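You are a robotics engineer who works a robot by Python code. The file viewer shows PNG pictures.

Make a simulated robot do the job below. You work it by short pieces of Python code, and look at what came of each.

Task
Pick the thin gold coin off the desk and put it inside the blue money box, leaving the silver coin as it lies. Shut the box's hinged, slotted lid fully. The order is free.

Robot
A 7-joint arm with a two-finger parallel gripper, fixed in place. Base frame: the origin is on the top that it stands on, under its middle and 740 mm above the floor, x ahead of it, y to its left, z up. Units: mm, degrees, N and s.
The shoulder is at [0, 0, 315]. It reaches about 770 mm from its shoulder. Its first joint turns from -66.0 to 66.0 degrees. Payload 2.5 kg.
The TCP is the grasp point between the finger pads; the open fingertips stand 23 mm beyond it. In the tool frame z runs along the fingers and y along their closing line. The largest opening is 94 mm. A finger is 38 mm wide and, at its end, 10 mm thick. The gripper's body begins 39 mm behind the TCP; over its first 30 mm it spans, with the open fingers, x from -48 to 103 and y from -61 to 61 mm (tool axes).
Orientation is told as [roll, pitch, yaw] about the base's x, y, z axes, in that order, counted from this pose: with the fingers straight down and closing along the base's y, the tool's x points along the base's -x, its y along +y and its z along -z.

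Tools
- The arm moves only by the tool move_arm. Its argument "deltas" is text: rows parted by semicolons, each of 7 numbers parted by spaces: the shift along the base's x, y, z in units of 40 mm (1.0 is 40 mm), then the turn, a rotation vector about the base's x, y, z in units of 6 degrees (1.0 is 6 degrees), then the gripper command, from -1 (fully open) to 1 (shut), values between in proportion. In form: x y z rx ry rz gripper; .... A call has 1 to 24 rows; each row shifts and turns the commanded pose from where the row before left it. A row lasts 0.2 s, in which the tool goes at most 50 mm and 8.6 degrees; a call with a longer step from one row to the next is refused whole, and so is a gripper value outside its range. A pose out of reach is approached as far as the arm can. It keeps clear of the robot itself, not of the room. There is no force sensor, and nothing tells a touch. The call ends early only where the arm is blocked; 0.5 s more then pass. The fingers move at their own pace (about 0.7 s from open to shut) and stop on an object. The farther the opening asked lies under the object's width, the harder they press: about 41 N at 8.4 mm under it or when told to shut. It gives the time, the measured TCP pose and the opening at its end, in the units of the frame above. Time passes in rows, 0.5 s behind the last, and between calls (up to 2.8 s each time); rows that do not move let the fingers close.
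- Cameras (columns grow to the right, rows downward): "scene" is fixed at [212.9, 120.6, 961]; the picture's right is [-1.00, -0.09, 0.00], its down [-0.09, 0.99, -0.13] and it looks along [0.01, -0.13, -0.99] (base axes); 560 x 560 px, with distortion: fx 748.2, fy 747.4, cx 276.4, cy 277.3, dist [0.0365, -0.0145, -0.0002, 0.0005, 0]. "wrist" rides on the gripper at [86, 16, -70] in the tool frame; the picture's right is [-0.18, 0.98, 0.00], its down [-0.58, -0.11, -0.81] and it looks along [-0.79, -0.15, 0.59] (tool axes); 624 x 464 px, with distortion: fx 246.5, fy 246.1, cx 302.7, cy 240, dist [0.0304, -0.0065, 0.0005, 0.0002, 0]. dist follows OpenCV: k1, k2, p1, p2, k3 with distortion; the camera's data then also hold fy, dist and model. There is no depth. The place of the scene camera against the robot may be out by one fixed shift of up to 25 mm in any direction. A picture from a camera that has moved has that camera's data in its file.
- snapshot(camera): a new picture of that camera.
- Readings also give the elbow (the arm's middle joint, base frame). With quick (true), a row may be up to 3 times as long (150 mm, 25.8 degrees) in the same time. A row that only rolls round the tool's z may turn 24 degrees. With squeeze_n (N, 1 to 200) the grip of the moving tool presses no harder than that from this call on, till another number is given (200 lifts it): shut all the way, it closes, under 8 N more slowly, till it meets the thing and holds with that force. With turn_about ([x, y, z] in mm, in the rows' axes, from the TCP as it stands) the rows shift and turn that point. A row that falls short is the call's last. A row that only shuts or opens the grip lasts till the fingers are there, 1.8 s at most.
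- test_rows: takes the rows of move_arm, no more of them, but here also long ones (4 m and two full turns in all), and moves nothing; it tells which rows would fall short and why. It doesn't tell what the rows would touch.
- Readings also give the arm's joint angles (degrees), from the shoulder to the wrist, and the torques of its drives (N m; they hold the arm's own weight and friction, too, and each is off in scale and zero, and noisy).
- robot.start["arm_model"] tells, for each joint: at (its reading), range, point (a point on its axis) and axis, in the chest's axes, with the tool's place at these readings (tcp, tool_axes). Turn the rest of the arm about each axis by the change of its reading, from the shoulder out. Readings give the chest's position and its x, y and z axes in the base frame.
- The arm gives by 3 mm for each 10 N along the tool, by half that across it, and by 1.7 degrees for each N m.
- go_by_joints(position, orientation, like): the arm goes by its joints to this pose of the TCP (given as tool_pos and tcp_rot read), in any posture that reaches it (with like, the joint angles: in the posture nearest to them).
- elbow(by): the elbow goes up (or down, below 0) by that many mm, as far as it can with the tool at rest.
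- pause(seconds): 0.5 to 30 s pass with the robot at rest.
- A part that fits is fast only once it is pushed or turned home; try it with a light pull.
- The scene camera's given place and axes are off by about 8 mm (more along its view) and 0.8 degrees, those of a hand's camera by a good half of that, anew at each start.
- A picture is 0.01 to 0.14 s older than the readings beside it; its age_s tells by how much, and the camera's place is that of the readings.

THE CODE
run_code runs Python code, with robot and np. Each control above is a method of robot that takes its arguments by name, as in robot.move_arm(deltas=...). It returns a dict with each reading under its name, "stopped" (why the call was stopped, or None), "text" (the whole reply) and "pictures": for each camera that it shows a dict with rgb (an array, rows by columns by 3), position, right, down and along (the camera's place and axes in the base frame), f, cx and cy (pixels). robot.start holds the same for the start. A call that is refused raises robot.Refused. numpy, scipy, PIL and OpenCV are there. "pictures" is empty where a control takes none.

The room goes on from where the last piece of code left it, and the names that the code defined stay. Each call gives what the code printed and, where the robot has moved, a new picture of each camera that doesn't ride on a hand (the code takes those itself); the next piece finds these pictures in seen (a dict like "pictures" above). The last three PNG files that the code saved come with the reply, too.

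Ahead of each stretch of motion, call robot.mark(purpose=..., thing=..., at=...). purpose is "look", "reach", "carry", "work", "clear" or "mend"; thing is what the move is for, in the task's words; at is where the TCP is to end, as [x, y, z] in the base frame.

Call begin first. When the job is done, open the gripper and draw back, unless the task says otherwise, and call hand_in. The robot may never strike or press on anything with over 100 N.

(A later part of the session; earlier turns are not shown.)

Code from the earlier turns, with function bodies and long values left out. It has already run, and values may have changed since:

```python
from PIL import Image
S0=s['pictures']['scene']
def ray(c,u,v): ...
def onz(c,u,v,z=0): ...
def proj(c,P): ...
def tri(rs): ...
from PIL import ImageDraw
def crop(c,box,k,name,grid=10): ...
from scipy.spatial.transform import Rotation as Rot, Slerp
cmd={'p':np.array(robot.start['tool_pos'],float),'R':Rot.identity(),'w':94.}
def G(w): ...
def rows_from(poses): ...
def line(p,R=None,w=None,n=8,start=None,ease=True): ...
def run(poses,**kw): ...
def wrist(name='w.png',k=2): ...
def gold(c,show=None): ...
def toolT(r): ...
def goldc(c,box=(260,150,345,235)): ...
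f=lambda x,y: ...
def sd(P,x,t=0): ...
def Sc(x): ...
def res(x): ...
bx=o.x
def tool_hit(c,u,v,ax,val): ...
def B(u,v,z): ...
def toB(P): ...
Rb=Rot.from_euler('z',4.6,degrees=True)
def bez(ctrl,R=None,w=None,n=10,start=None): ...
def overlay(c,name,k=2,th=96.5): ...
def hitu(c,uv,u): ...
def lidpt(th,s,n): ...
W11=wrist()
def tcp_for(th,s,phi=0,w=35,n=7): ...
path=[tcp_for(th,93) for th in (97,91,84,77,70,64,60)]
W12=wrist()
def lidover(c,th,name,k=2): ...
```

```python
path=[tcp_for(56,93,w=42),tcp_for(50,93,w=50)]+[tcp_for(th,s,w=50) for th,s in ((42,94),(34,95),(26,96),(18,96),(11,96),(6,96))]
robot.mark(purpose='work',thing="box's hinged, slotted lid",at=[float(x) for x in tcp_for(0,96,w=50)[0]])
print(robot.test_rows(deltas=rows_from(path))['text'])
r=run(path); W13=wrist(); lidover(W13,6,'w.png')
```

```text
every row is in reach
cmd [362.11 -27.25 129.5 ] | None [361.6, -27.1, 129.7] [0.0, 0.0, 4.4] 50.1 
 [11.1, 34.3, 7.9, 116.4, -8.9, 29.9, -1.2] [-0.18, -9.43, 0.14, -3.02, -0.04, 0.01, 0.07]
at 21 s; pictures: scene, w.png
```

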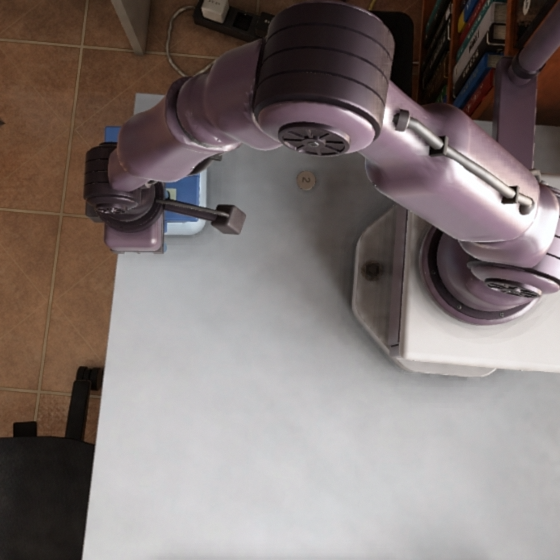

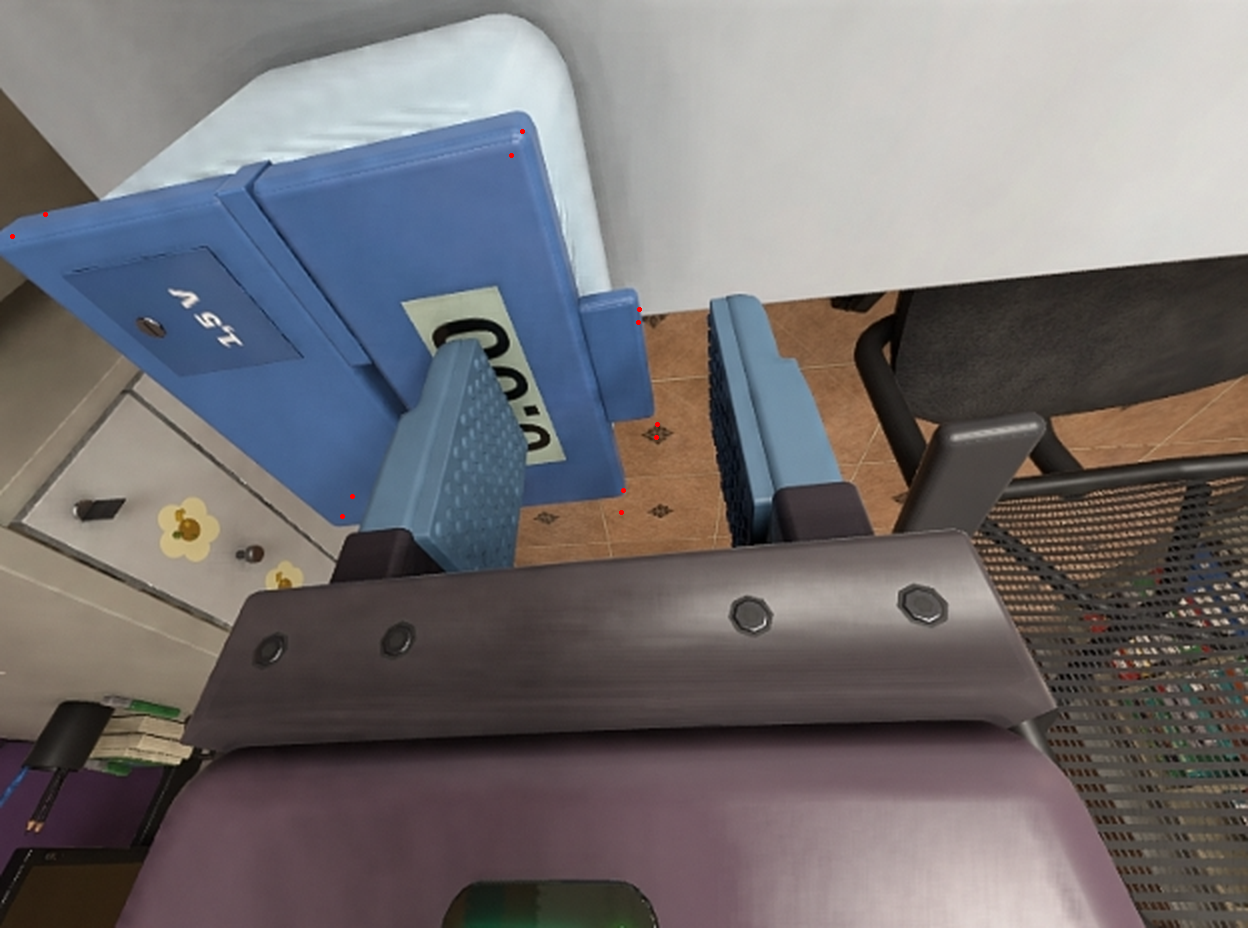

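```python
def lidside(c,uvs):
    for uv in uvs: print(uv,hitu(c,uv,-56))
lidside(W13,[(258,69),(261,56),(0,117),(9,108),(109,96),(117,87)])
path=[tcp_for(3,96,w=50),tcp_for(1,96,w=50)]
r=run(path); W14=wrist(); lidover(W14,0,'w.png')
```

```text
(258, 69) [-56.    53.82 102.05]
(261, 56) [-56.    53.69  90.01]
(0, 117) [-56.   -62.25  94.35]
(9, 108) [-56.   -65.05  85.49]
(109, 96) [-56.    -7.97  96.85]
(117, 87) [-56.    -8.48  88.65]
cmd [362.02 -26.13 121.17] | None [361.5, -26.7, 124.4] [-0.3, -0.1, 4.4] 50.0 
 [10.3, 34.9, 7.3, 116.3, -9.3, 29.3, -0.5] [-1.23, -5.38, 0.69, -2.74, 0.07, -0.78, 0.07]
at 22 s; pictures: scene, w.png
```

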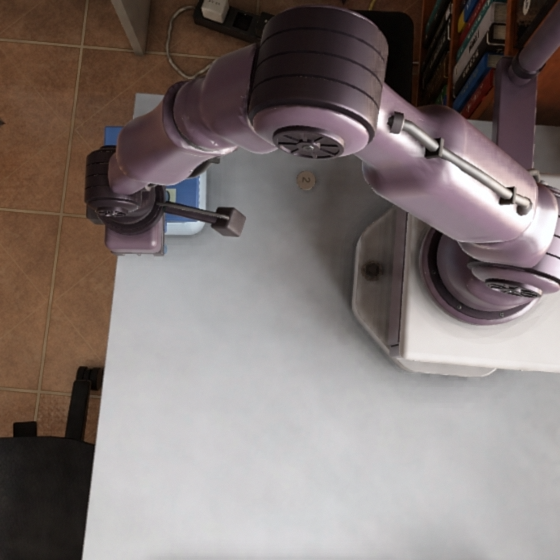

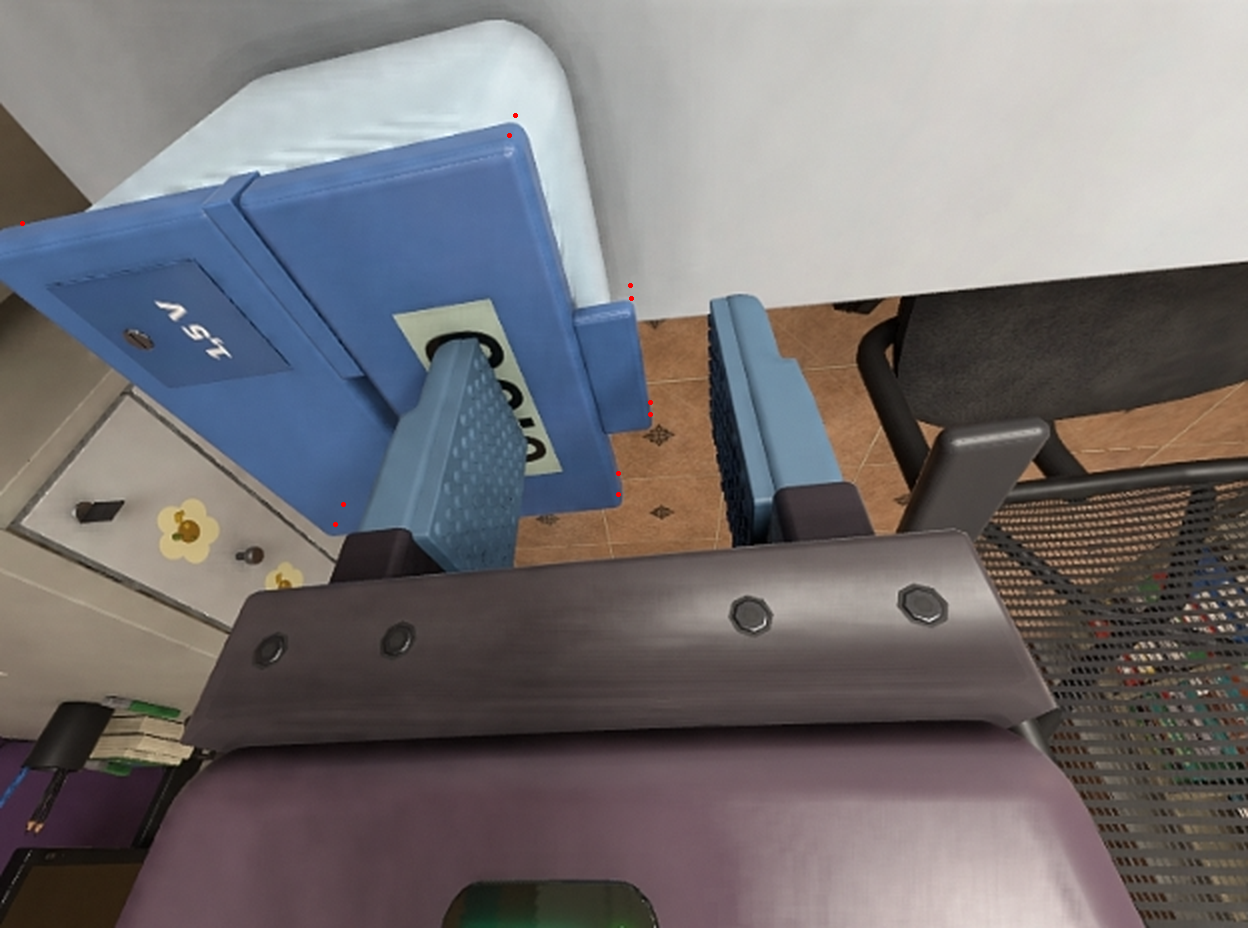

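```python
from scipy.ndimage import map_coordinates, gaussian_filter
def edge(c,a,b,half=4,n=25,chan=lambda I:I.sum(2),sign=0):
    I=gaussian_filter(chan(c['rgb'].astype(float)),0.7); a=np.array(a,float);b=np.array(b,float)
    t=(b-a)/np.linalg.norm(b-a); nn=np.array([-t[1],t[0]]); out=[]
    ss=np.arange(-half,half+.01,.1)
    for f_ in np.linspace(0,1,n):
        q=a+(b-a)*f_; P=q+ss[:,None]*nn
        g=np.gradient(map_coordinates(I,[P[:,1],P[:,0]],order=3,mode='nearest'))
        g=np.abs(g) if sign==0 else g*sign
        out.append(P[np.argmax(g)])
    return np.array(out)
def plane(c,pts):
    D=np.array([ray(c,*q)[1] for q in pts])
    for _ in range(3):
        n=np.linalg.svd(D)[2][-1]; e=np.abs(D@n); D=D[e<=max(np.percentile(e,85),1e-9)]
    return n,np.abs(D@n).max()*246
blue=lambda I:(I[...,2]-I[...,0])/(I.sum(2)+1)
for c,near1,near2,far,base in ((W14,((10,112),(100,92)),((135,86),(248,62)),((268,257),(303,254)),((135,37),(235,12))),(W13,((20,106),(108,88)),((140,81),(252,56)),((266,252),(305,249)),((140,33),(238,9)))):
    pn=np.r_[edge(c,*near1),edge(c,*near2)]
    n1,e1=plane(c,pn); n2,e2=plane(c,edge(c,*far,chan=blue)); n3,e3=plane(c,edge(c,*base))
    d=np.cross(n1,n2); d/=np.linalg.norm(d)*np.sign(d[1])
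    hb=np.cross(n3,[0,0,1]); hb/=np.linalg.norm(hb)*np.sign(hb[1])
    yaw=np.arctan2(-hb[0],hb[1])
    for y in (yaw,bx[2]):
        dl=np.cross(n1,[np.cos(y),np.sin(y),0]); dl/=np.linalg.norm(dl)*np.sign(dl[1])
        print('yaw',np.degrees(y),'lid pitch',np.degrees(np.arcsin(dl[2])))
    print('vanish pitch',np.degrees(np.arcsin(d[2])),'yaw',np.degrees(np.arctan2(-d[0],d[1])),e1,e2,e3)
crop(W14,(150,0,350,180),6,'a.png')
S14=seen['scene']; crop(S14,(90,110,220,260),7,'b.png')
```

```text
yaw 4.296189373235049 lid pitch 0.27910382966479075
yaw 4.589563236613833 lid pitch 1.2926417337474152
vanish pitch -0.8462587630410344 yaw 3.970500743311531 0.037274533221711724 0.10163234508102814 0.025718799513405437
yaw 4.401310981079868 lid pitch 0.28256766626652735
yaw 4.589563236613833 lid pitch 0.964491180398992
vanish pitch -0.0567980670496766 yaw 4.307637456822673 0.05048965079322825 0.09372084326477682 0.026509804774073463
at 22 s; pictures: a.png, b.png
```

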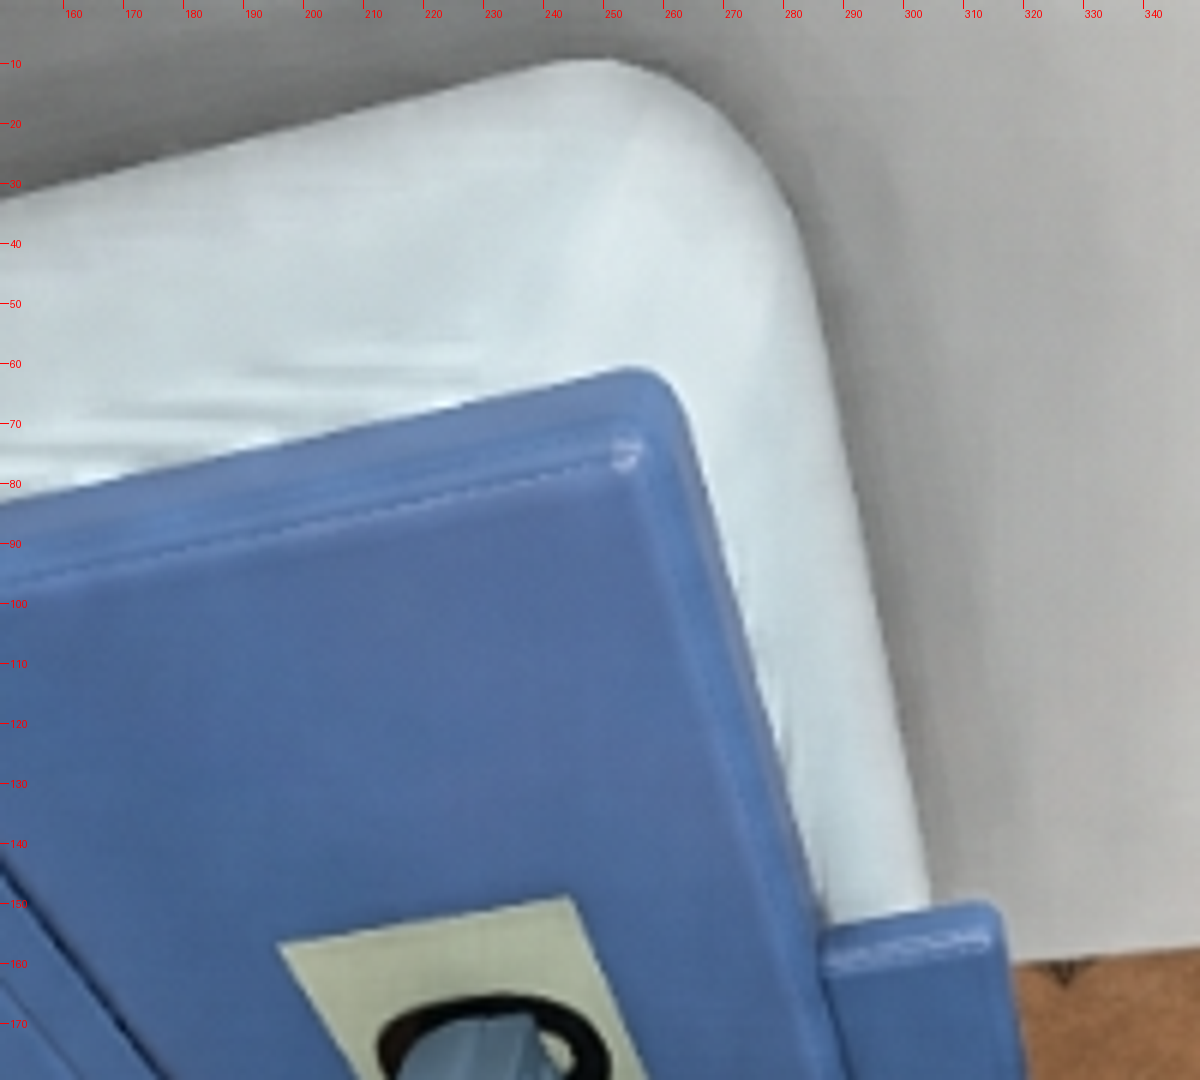

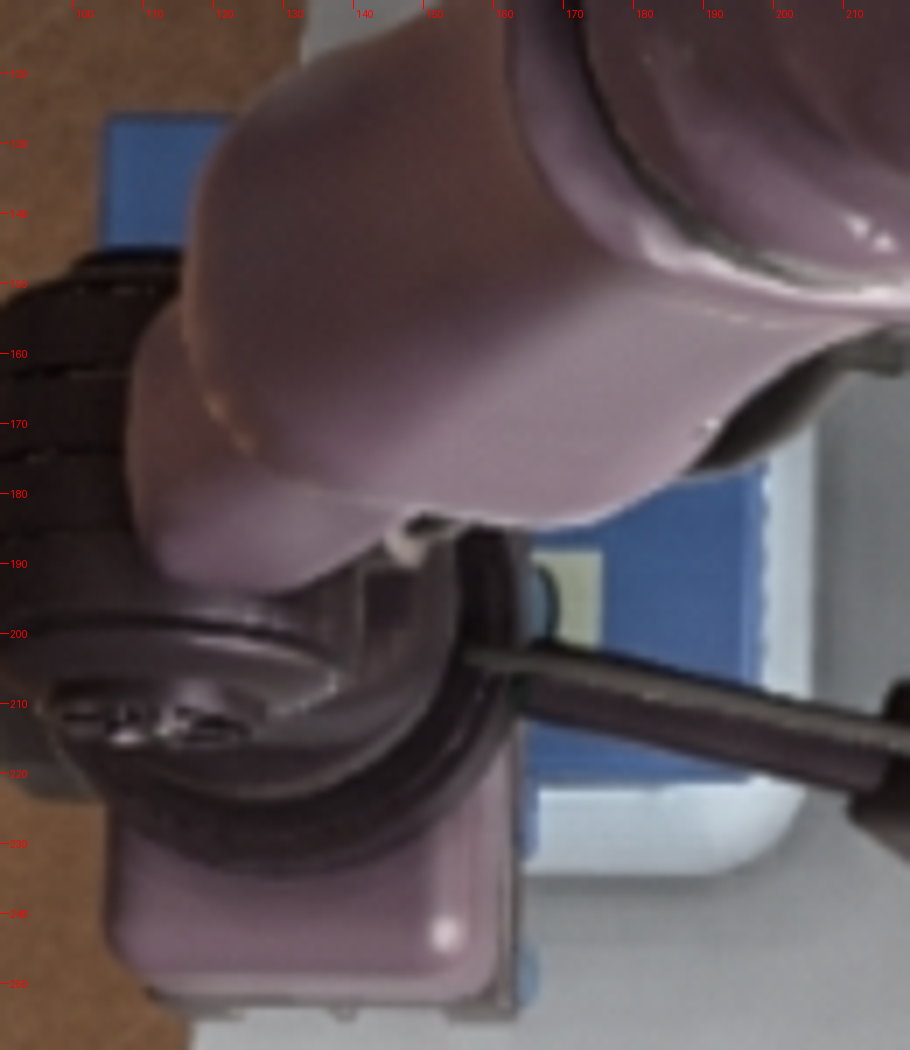

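```python
robot.mark(purpose='clear',thing="box's hinged, slotted lid",at=[345,55,205])
path=[(cmd['p']+[0,0,14],cmd['R'],50.)]
path+=bez([path[0][0]+[0,0,50],[345,55,205]],w=94,n=5,start=path[0])
r=run(path); W15=wrist()
S15=robot.snapshot(camera='scene')['pictures']['scene']
a=np.hstack([S0['rgb'][60:260,70:340],S15['rgb'][60:260,70:340]])
Image.fromarray(a).resize((1620,600),Image.LANCZOS).save('a.png')
crop(W15,(0,0,260,240),5,'b.png')
```

```text
cmd [345.  55. 205.] | None [345.5, 53.9, 205.3] [0.2, -0.2, 4.7] 94.1 
 [1.2, 21.1, 11.6, 118.4, -6.2, 40.8, 9.7] [0.18, -8.29, 0.31, -4.02, 0.02, 0.15, 0.06]
at 24 s; pictures: scene, w.png, a.png, b.png
```

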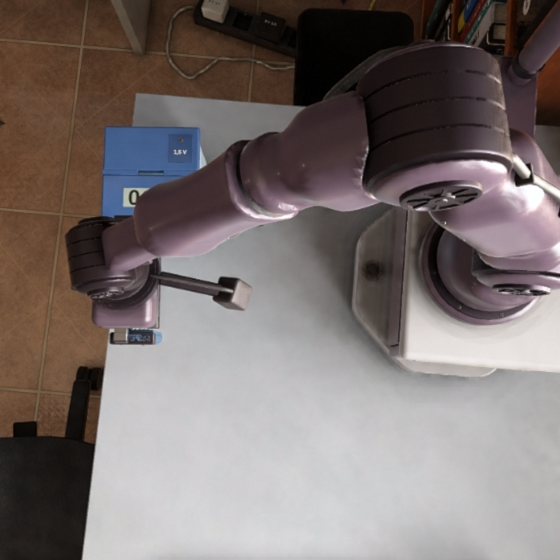

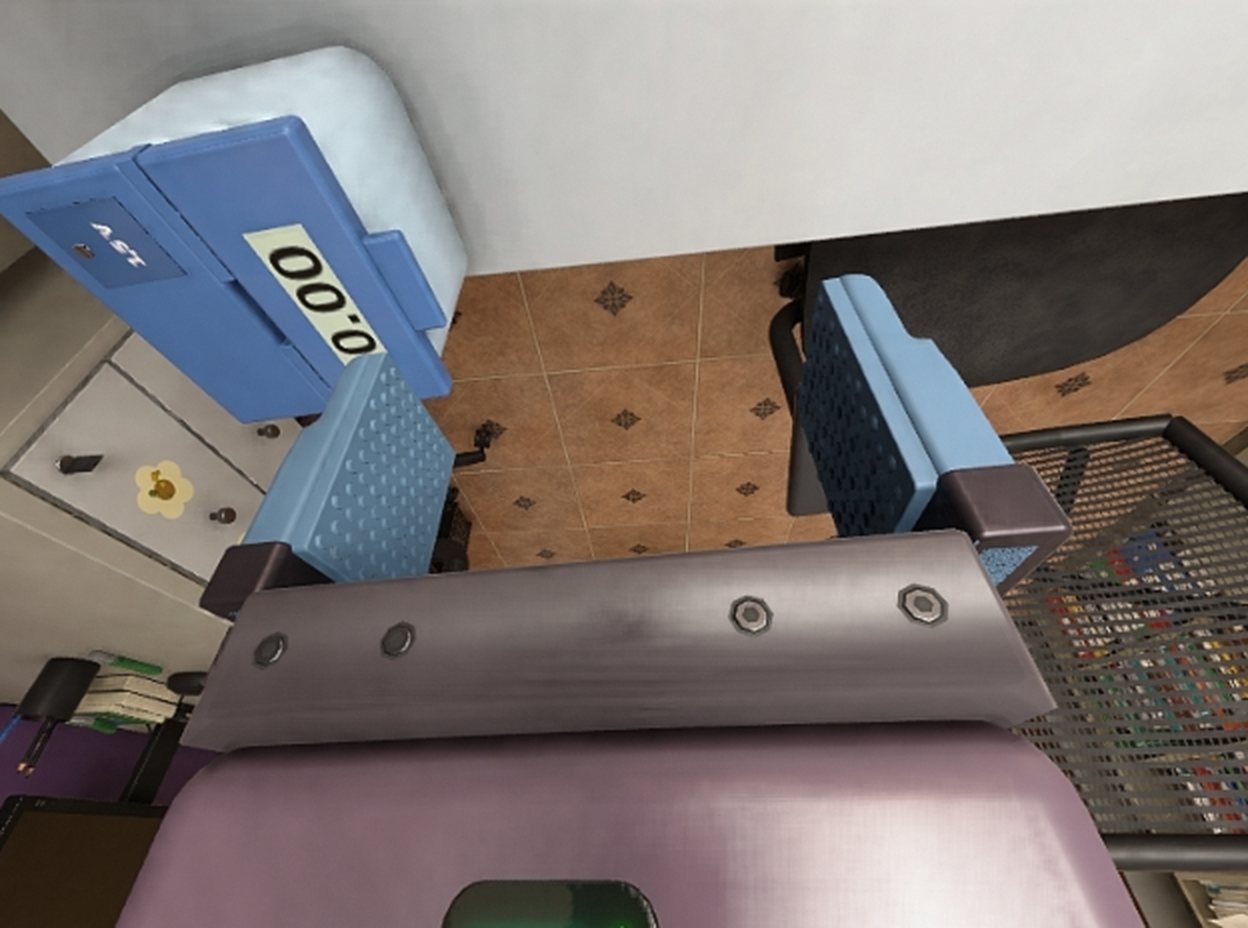

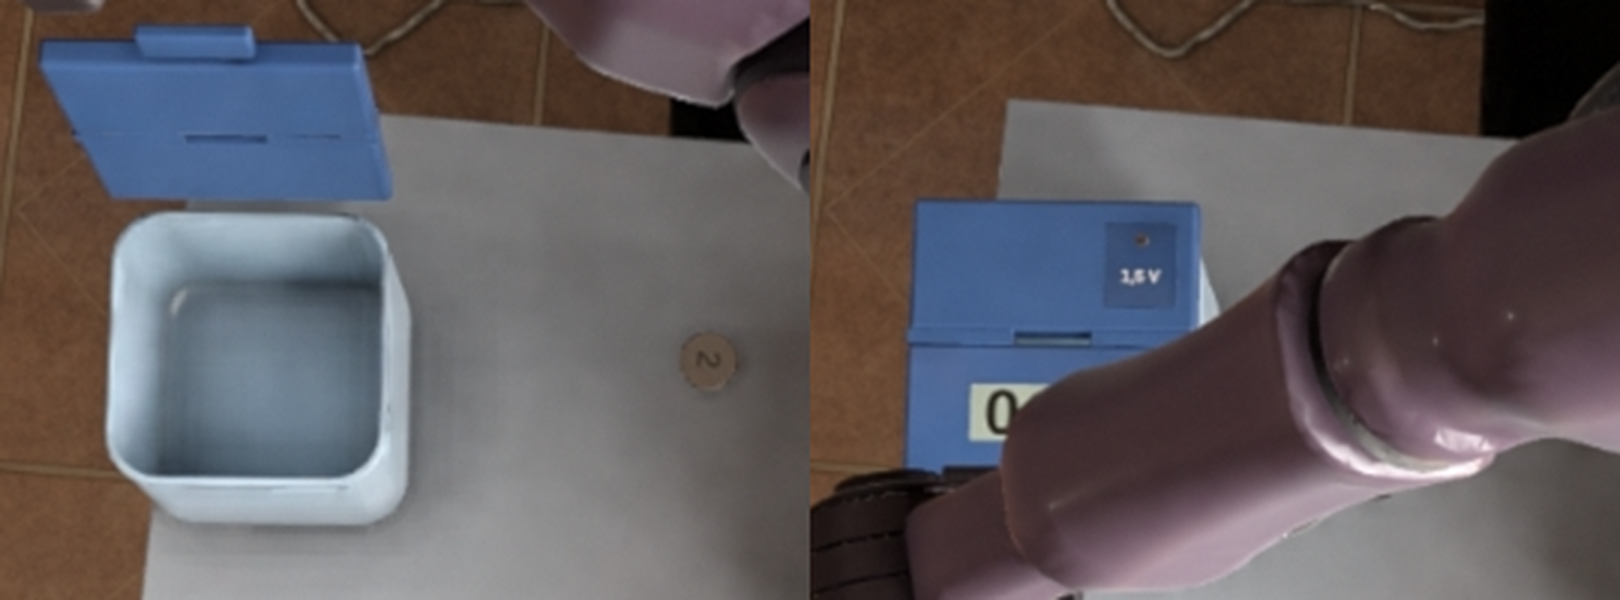

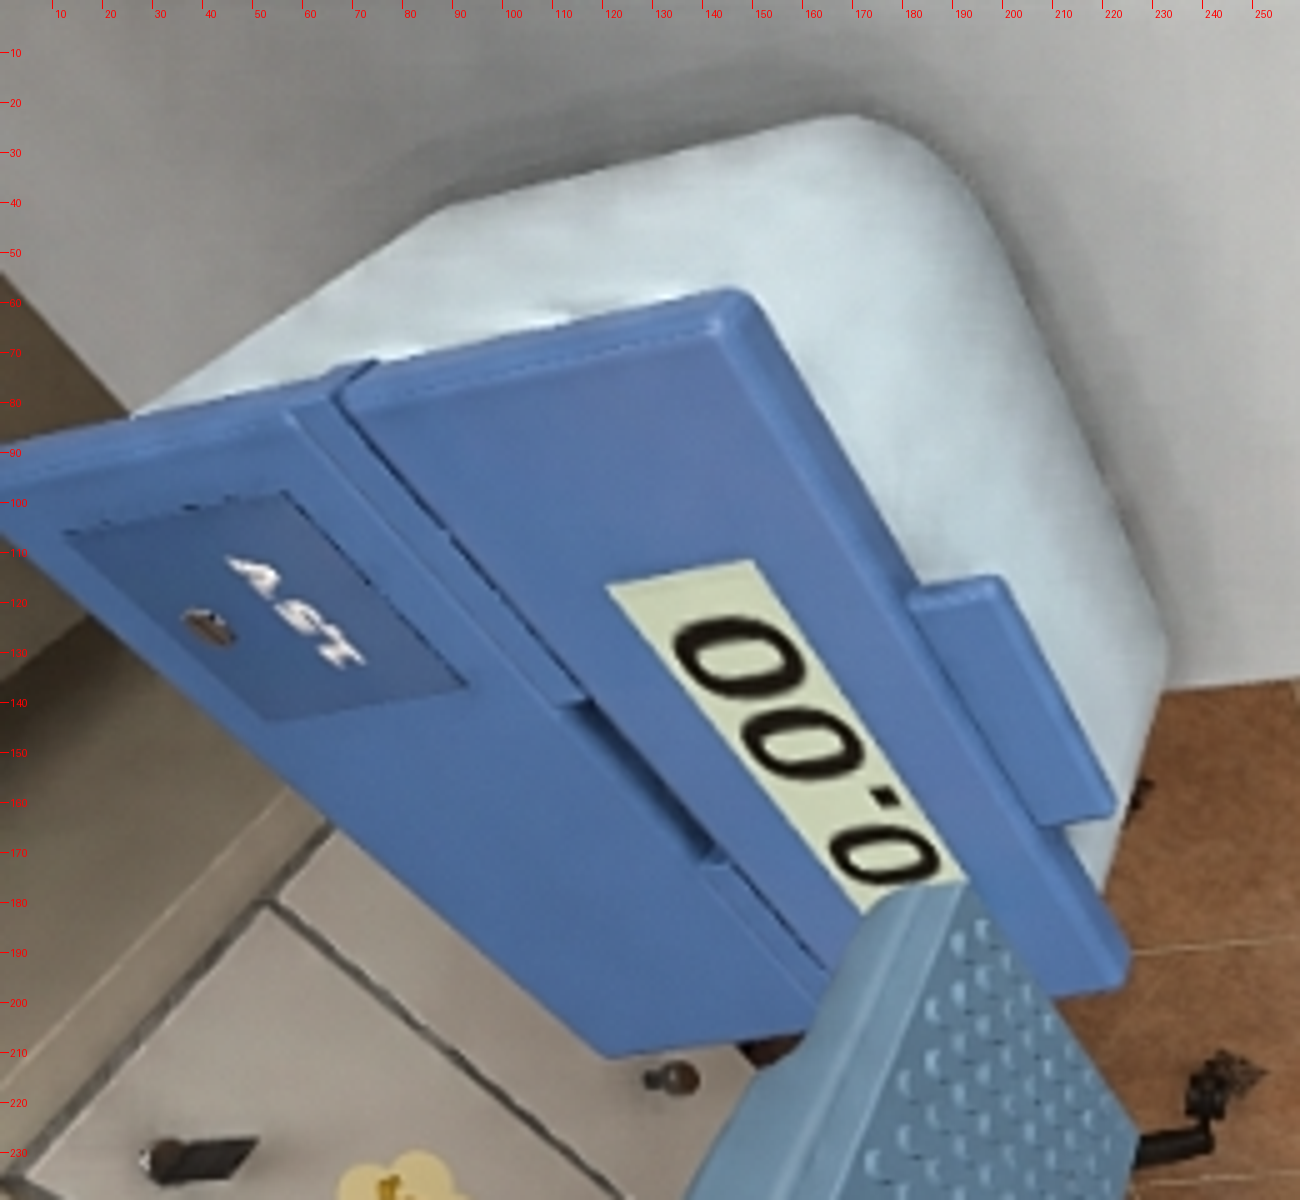

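Request:
hand_in()

```text
Handed in.
```

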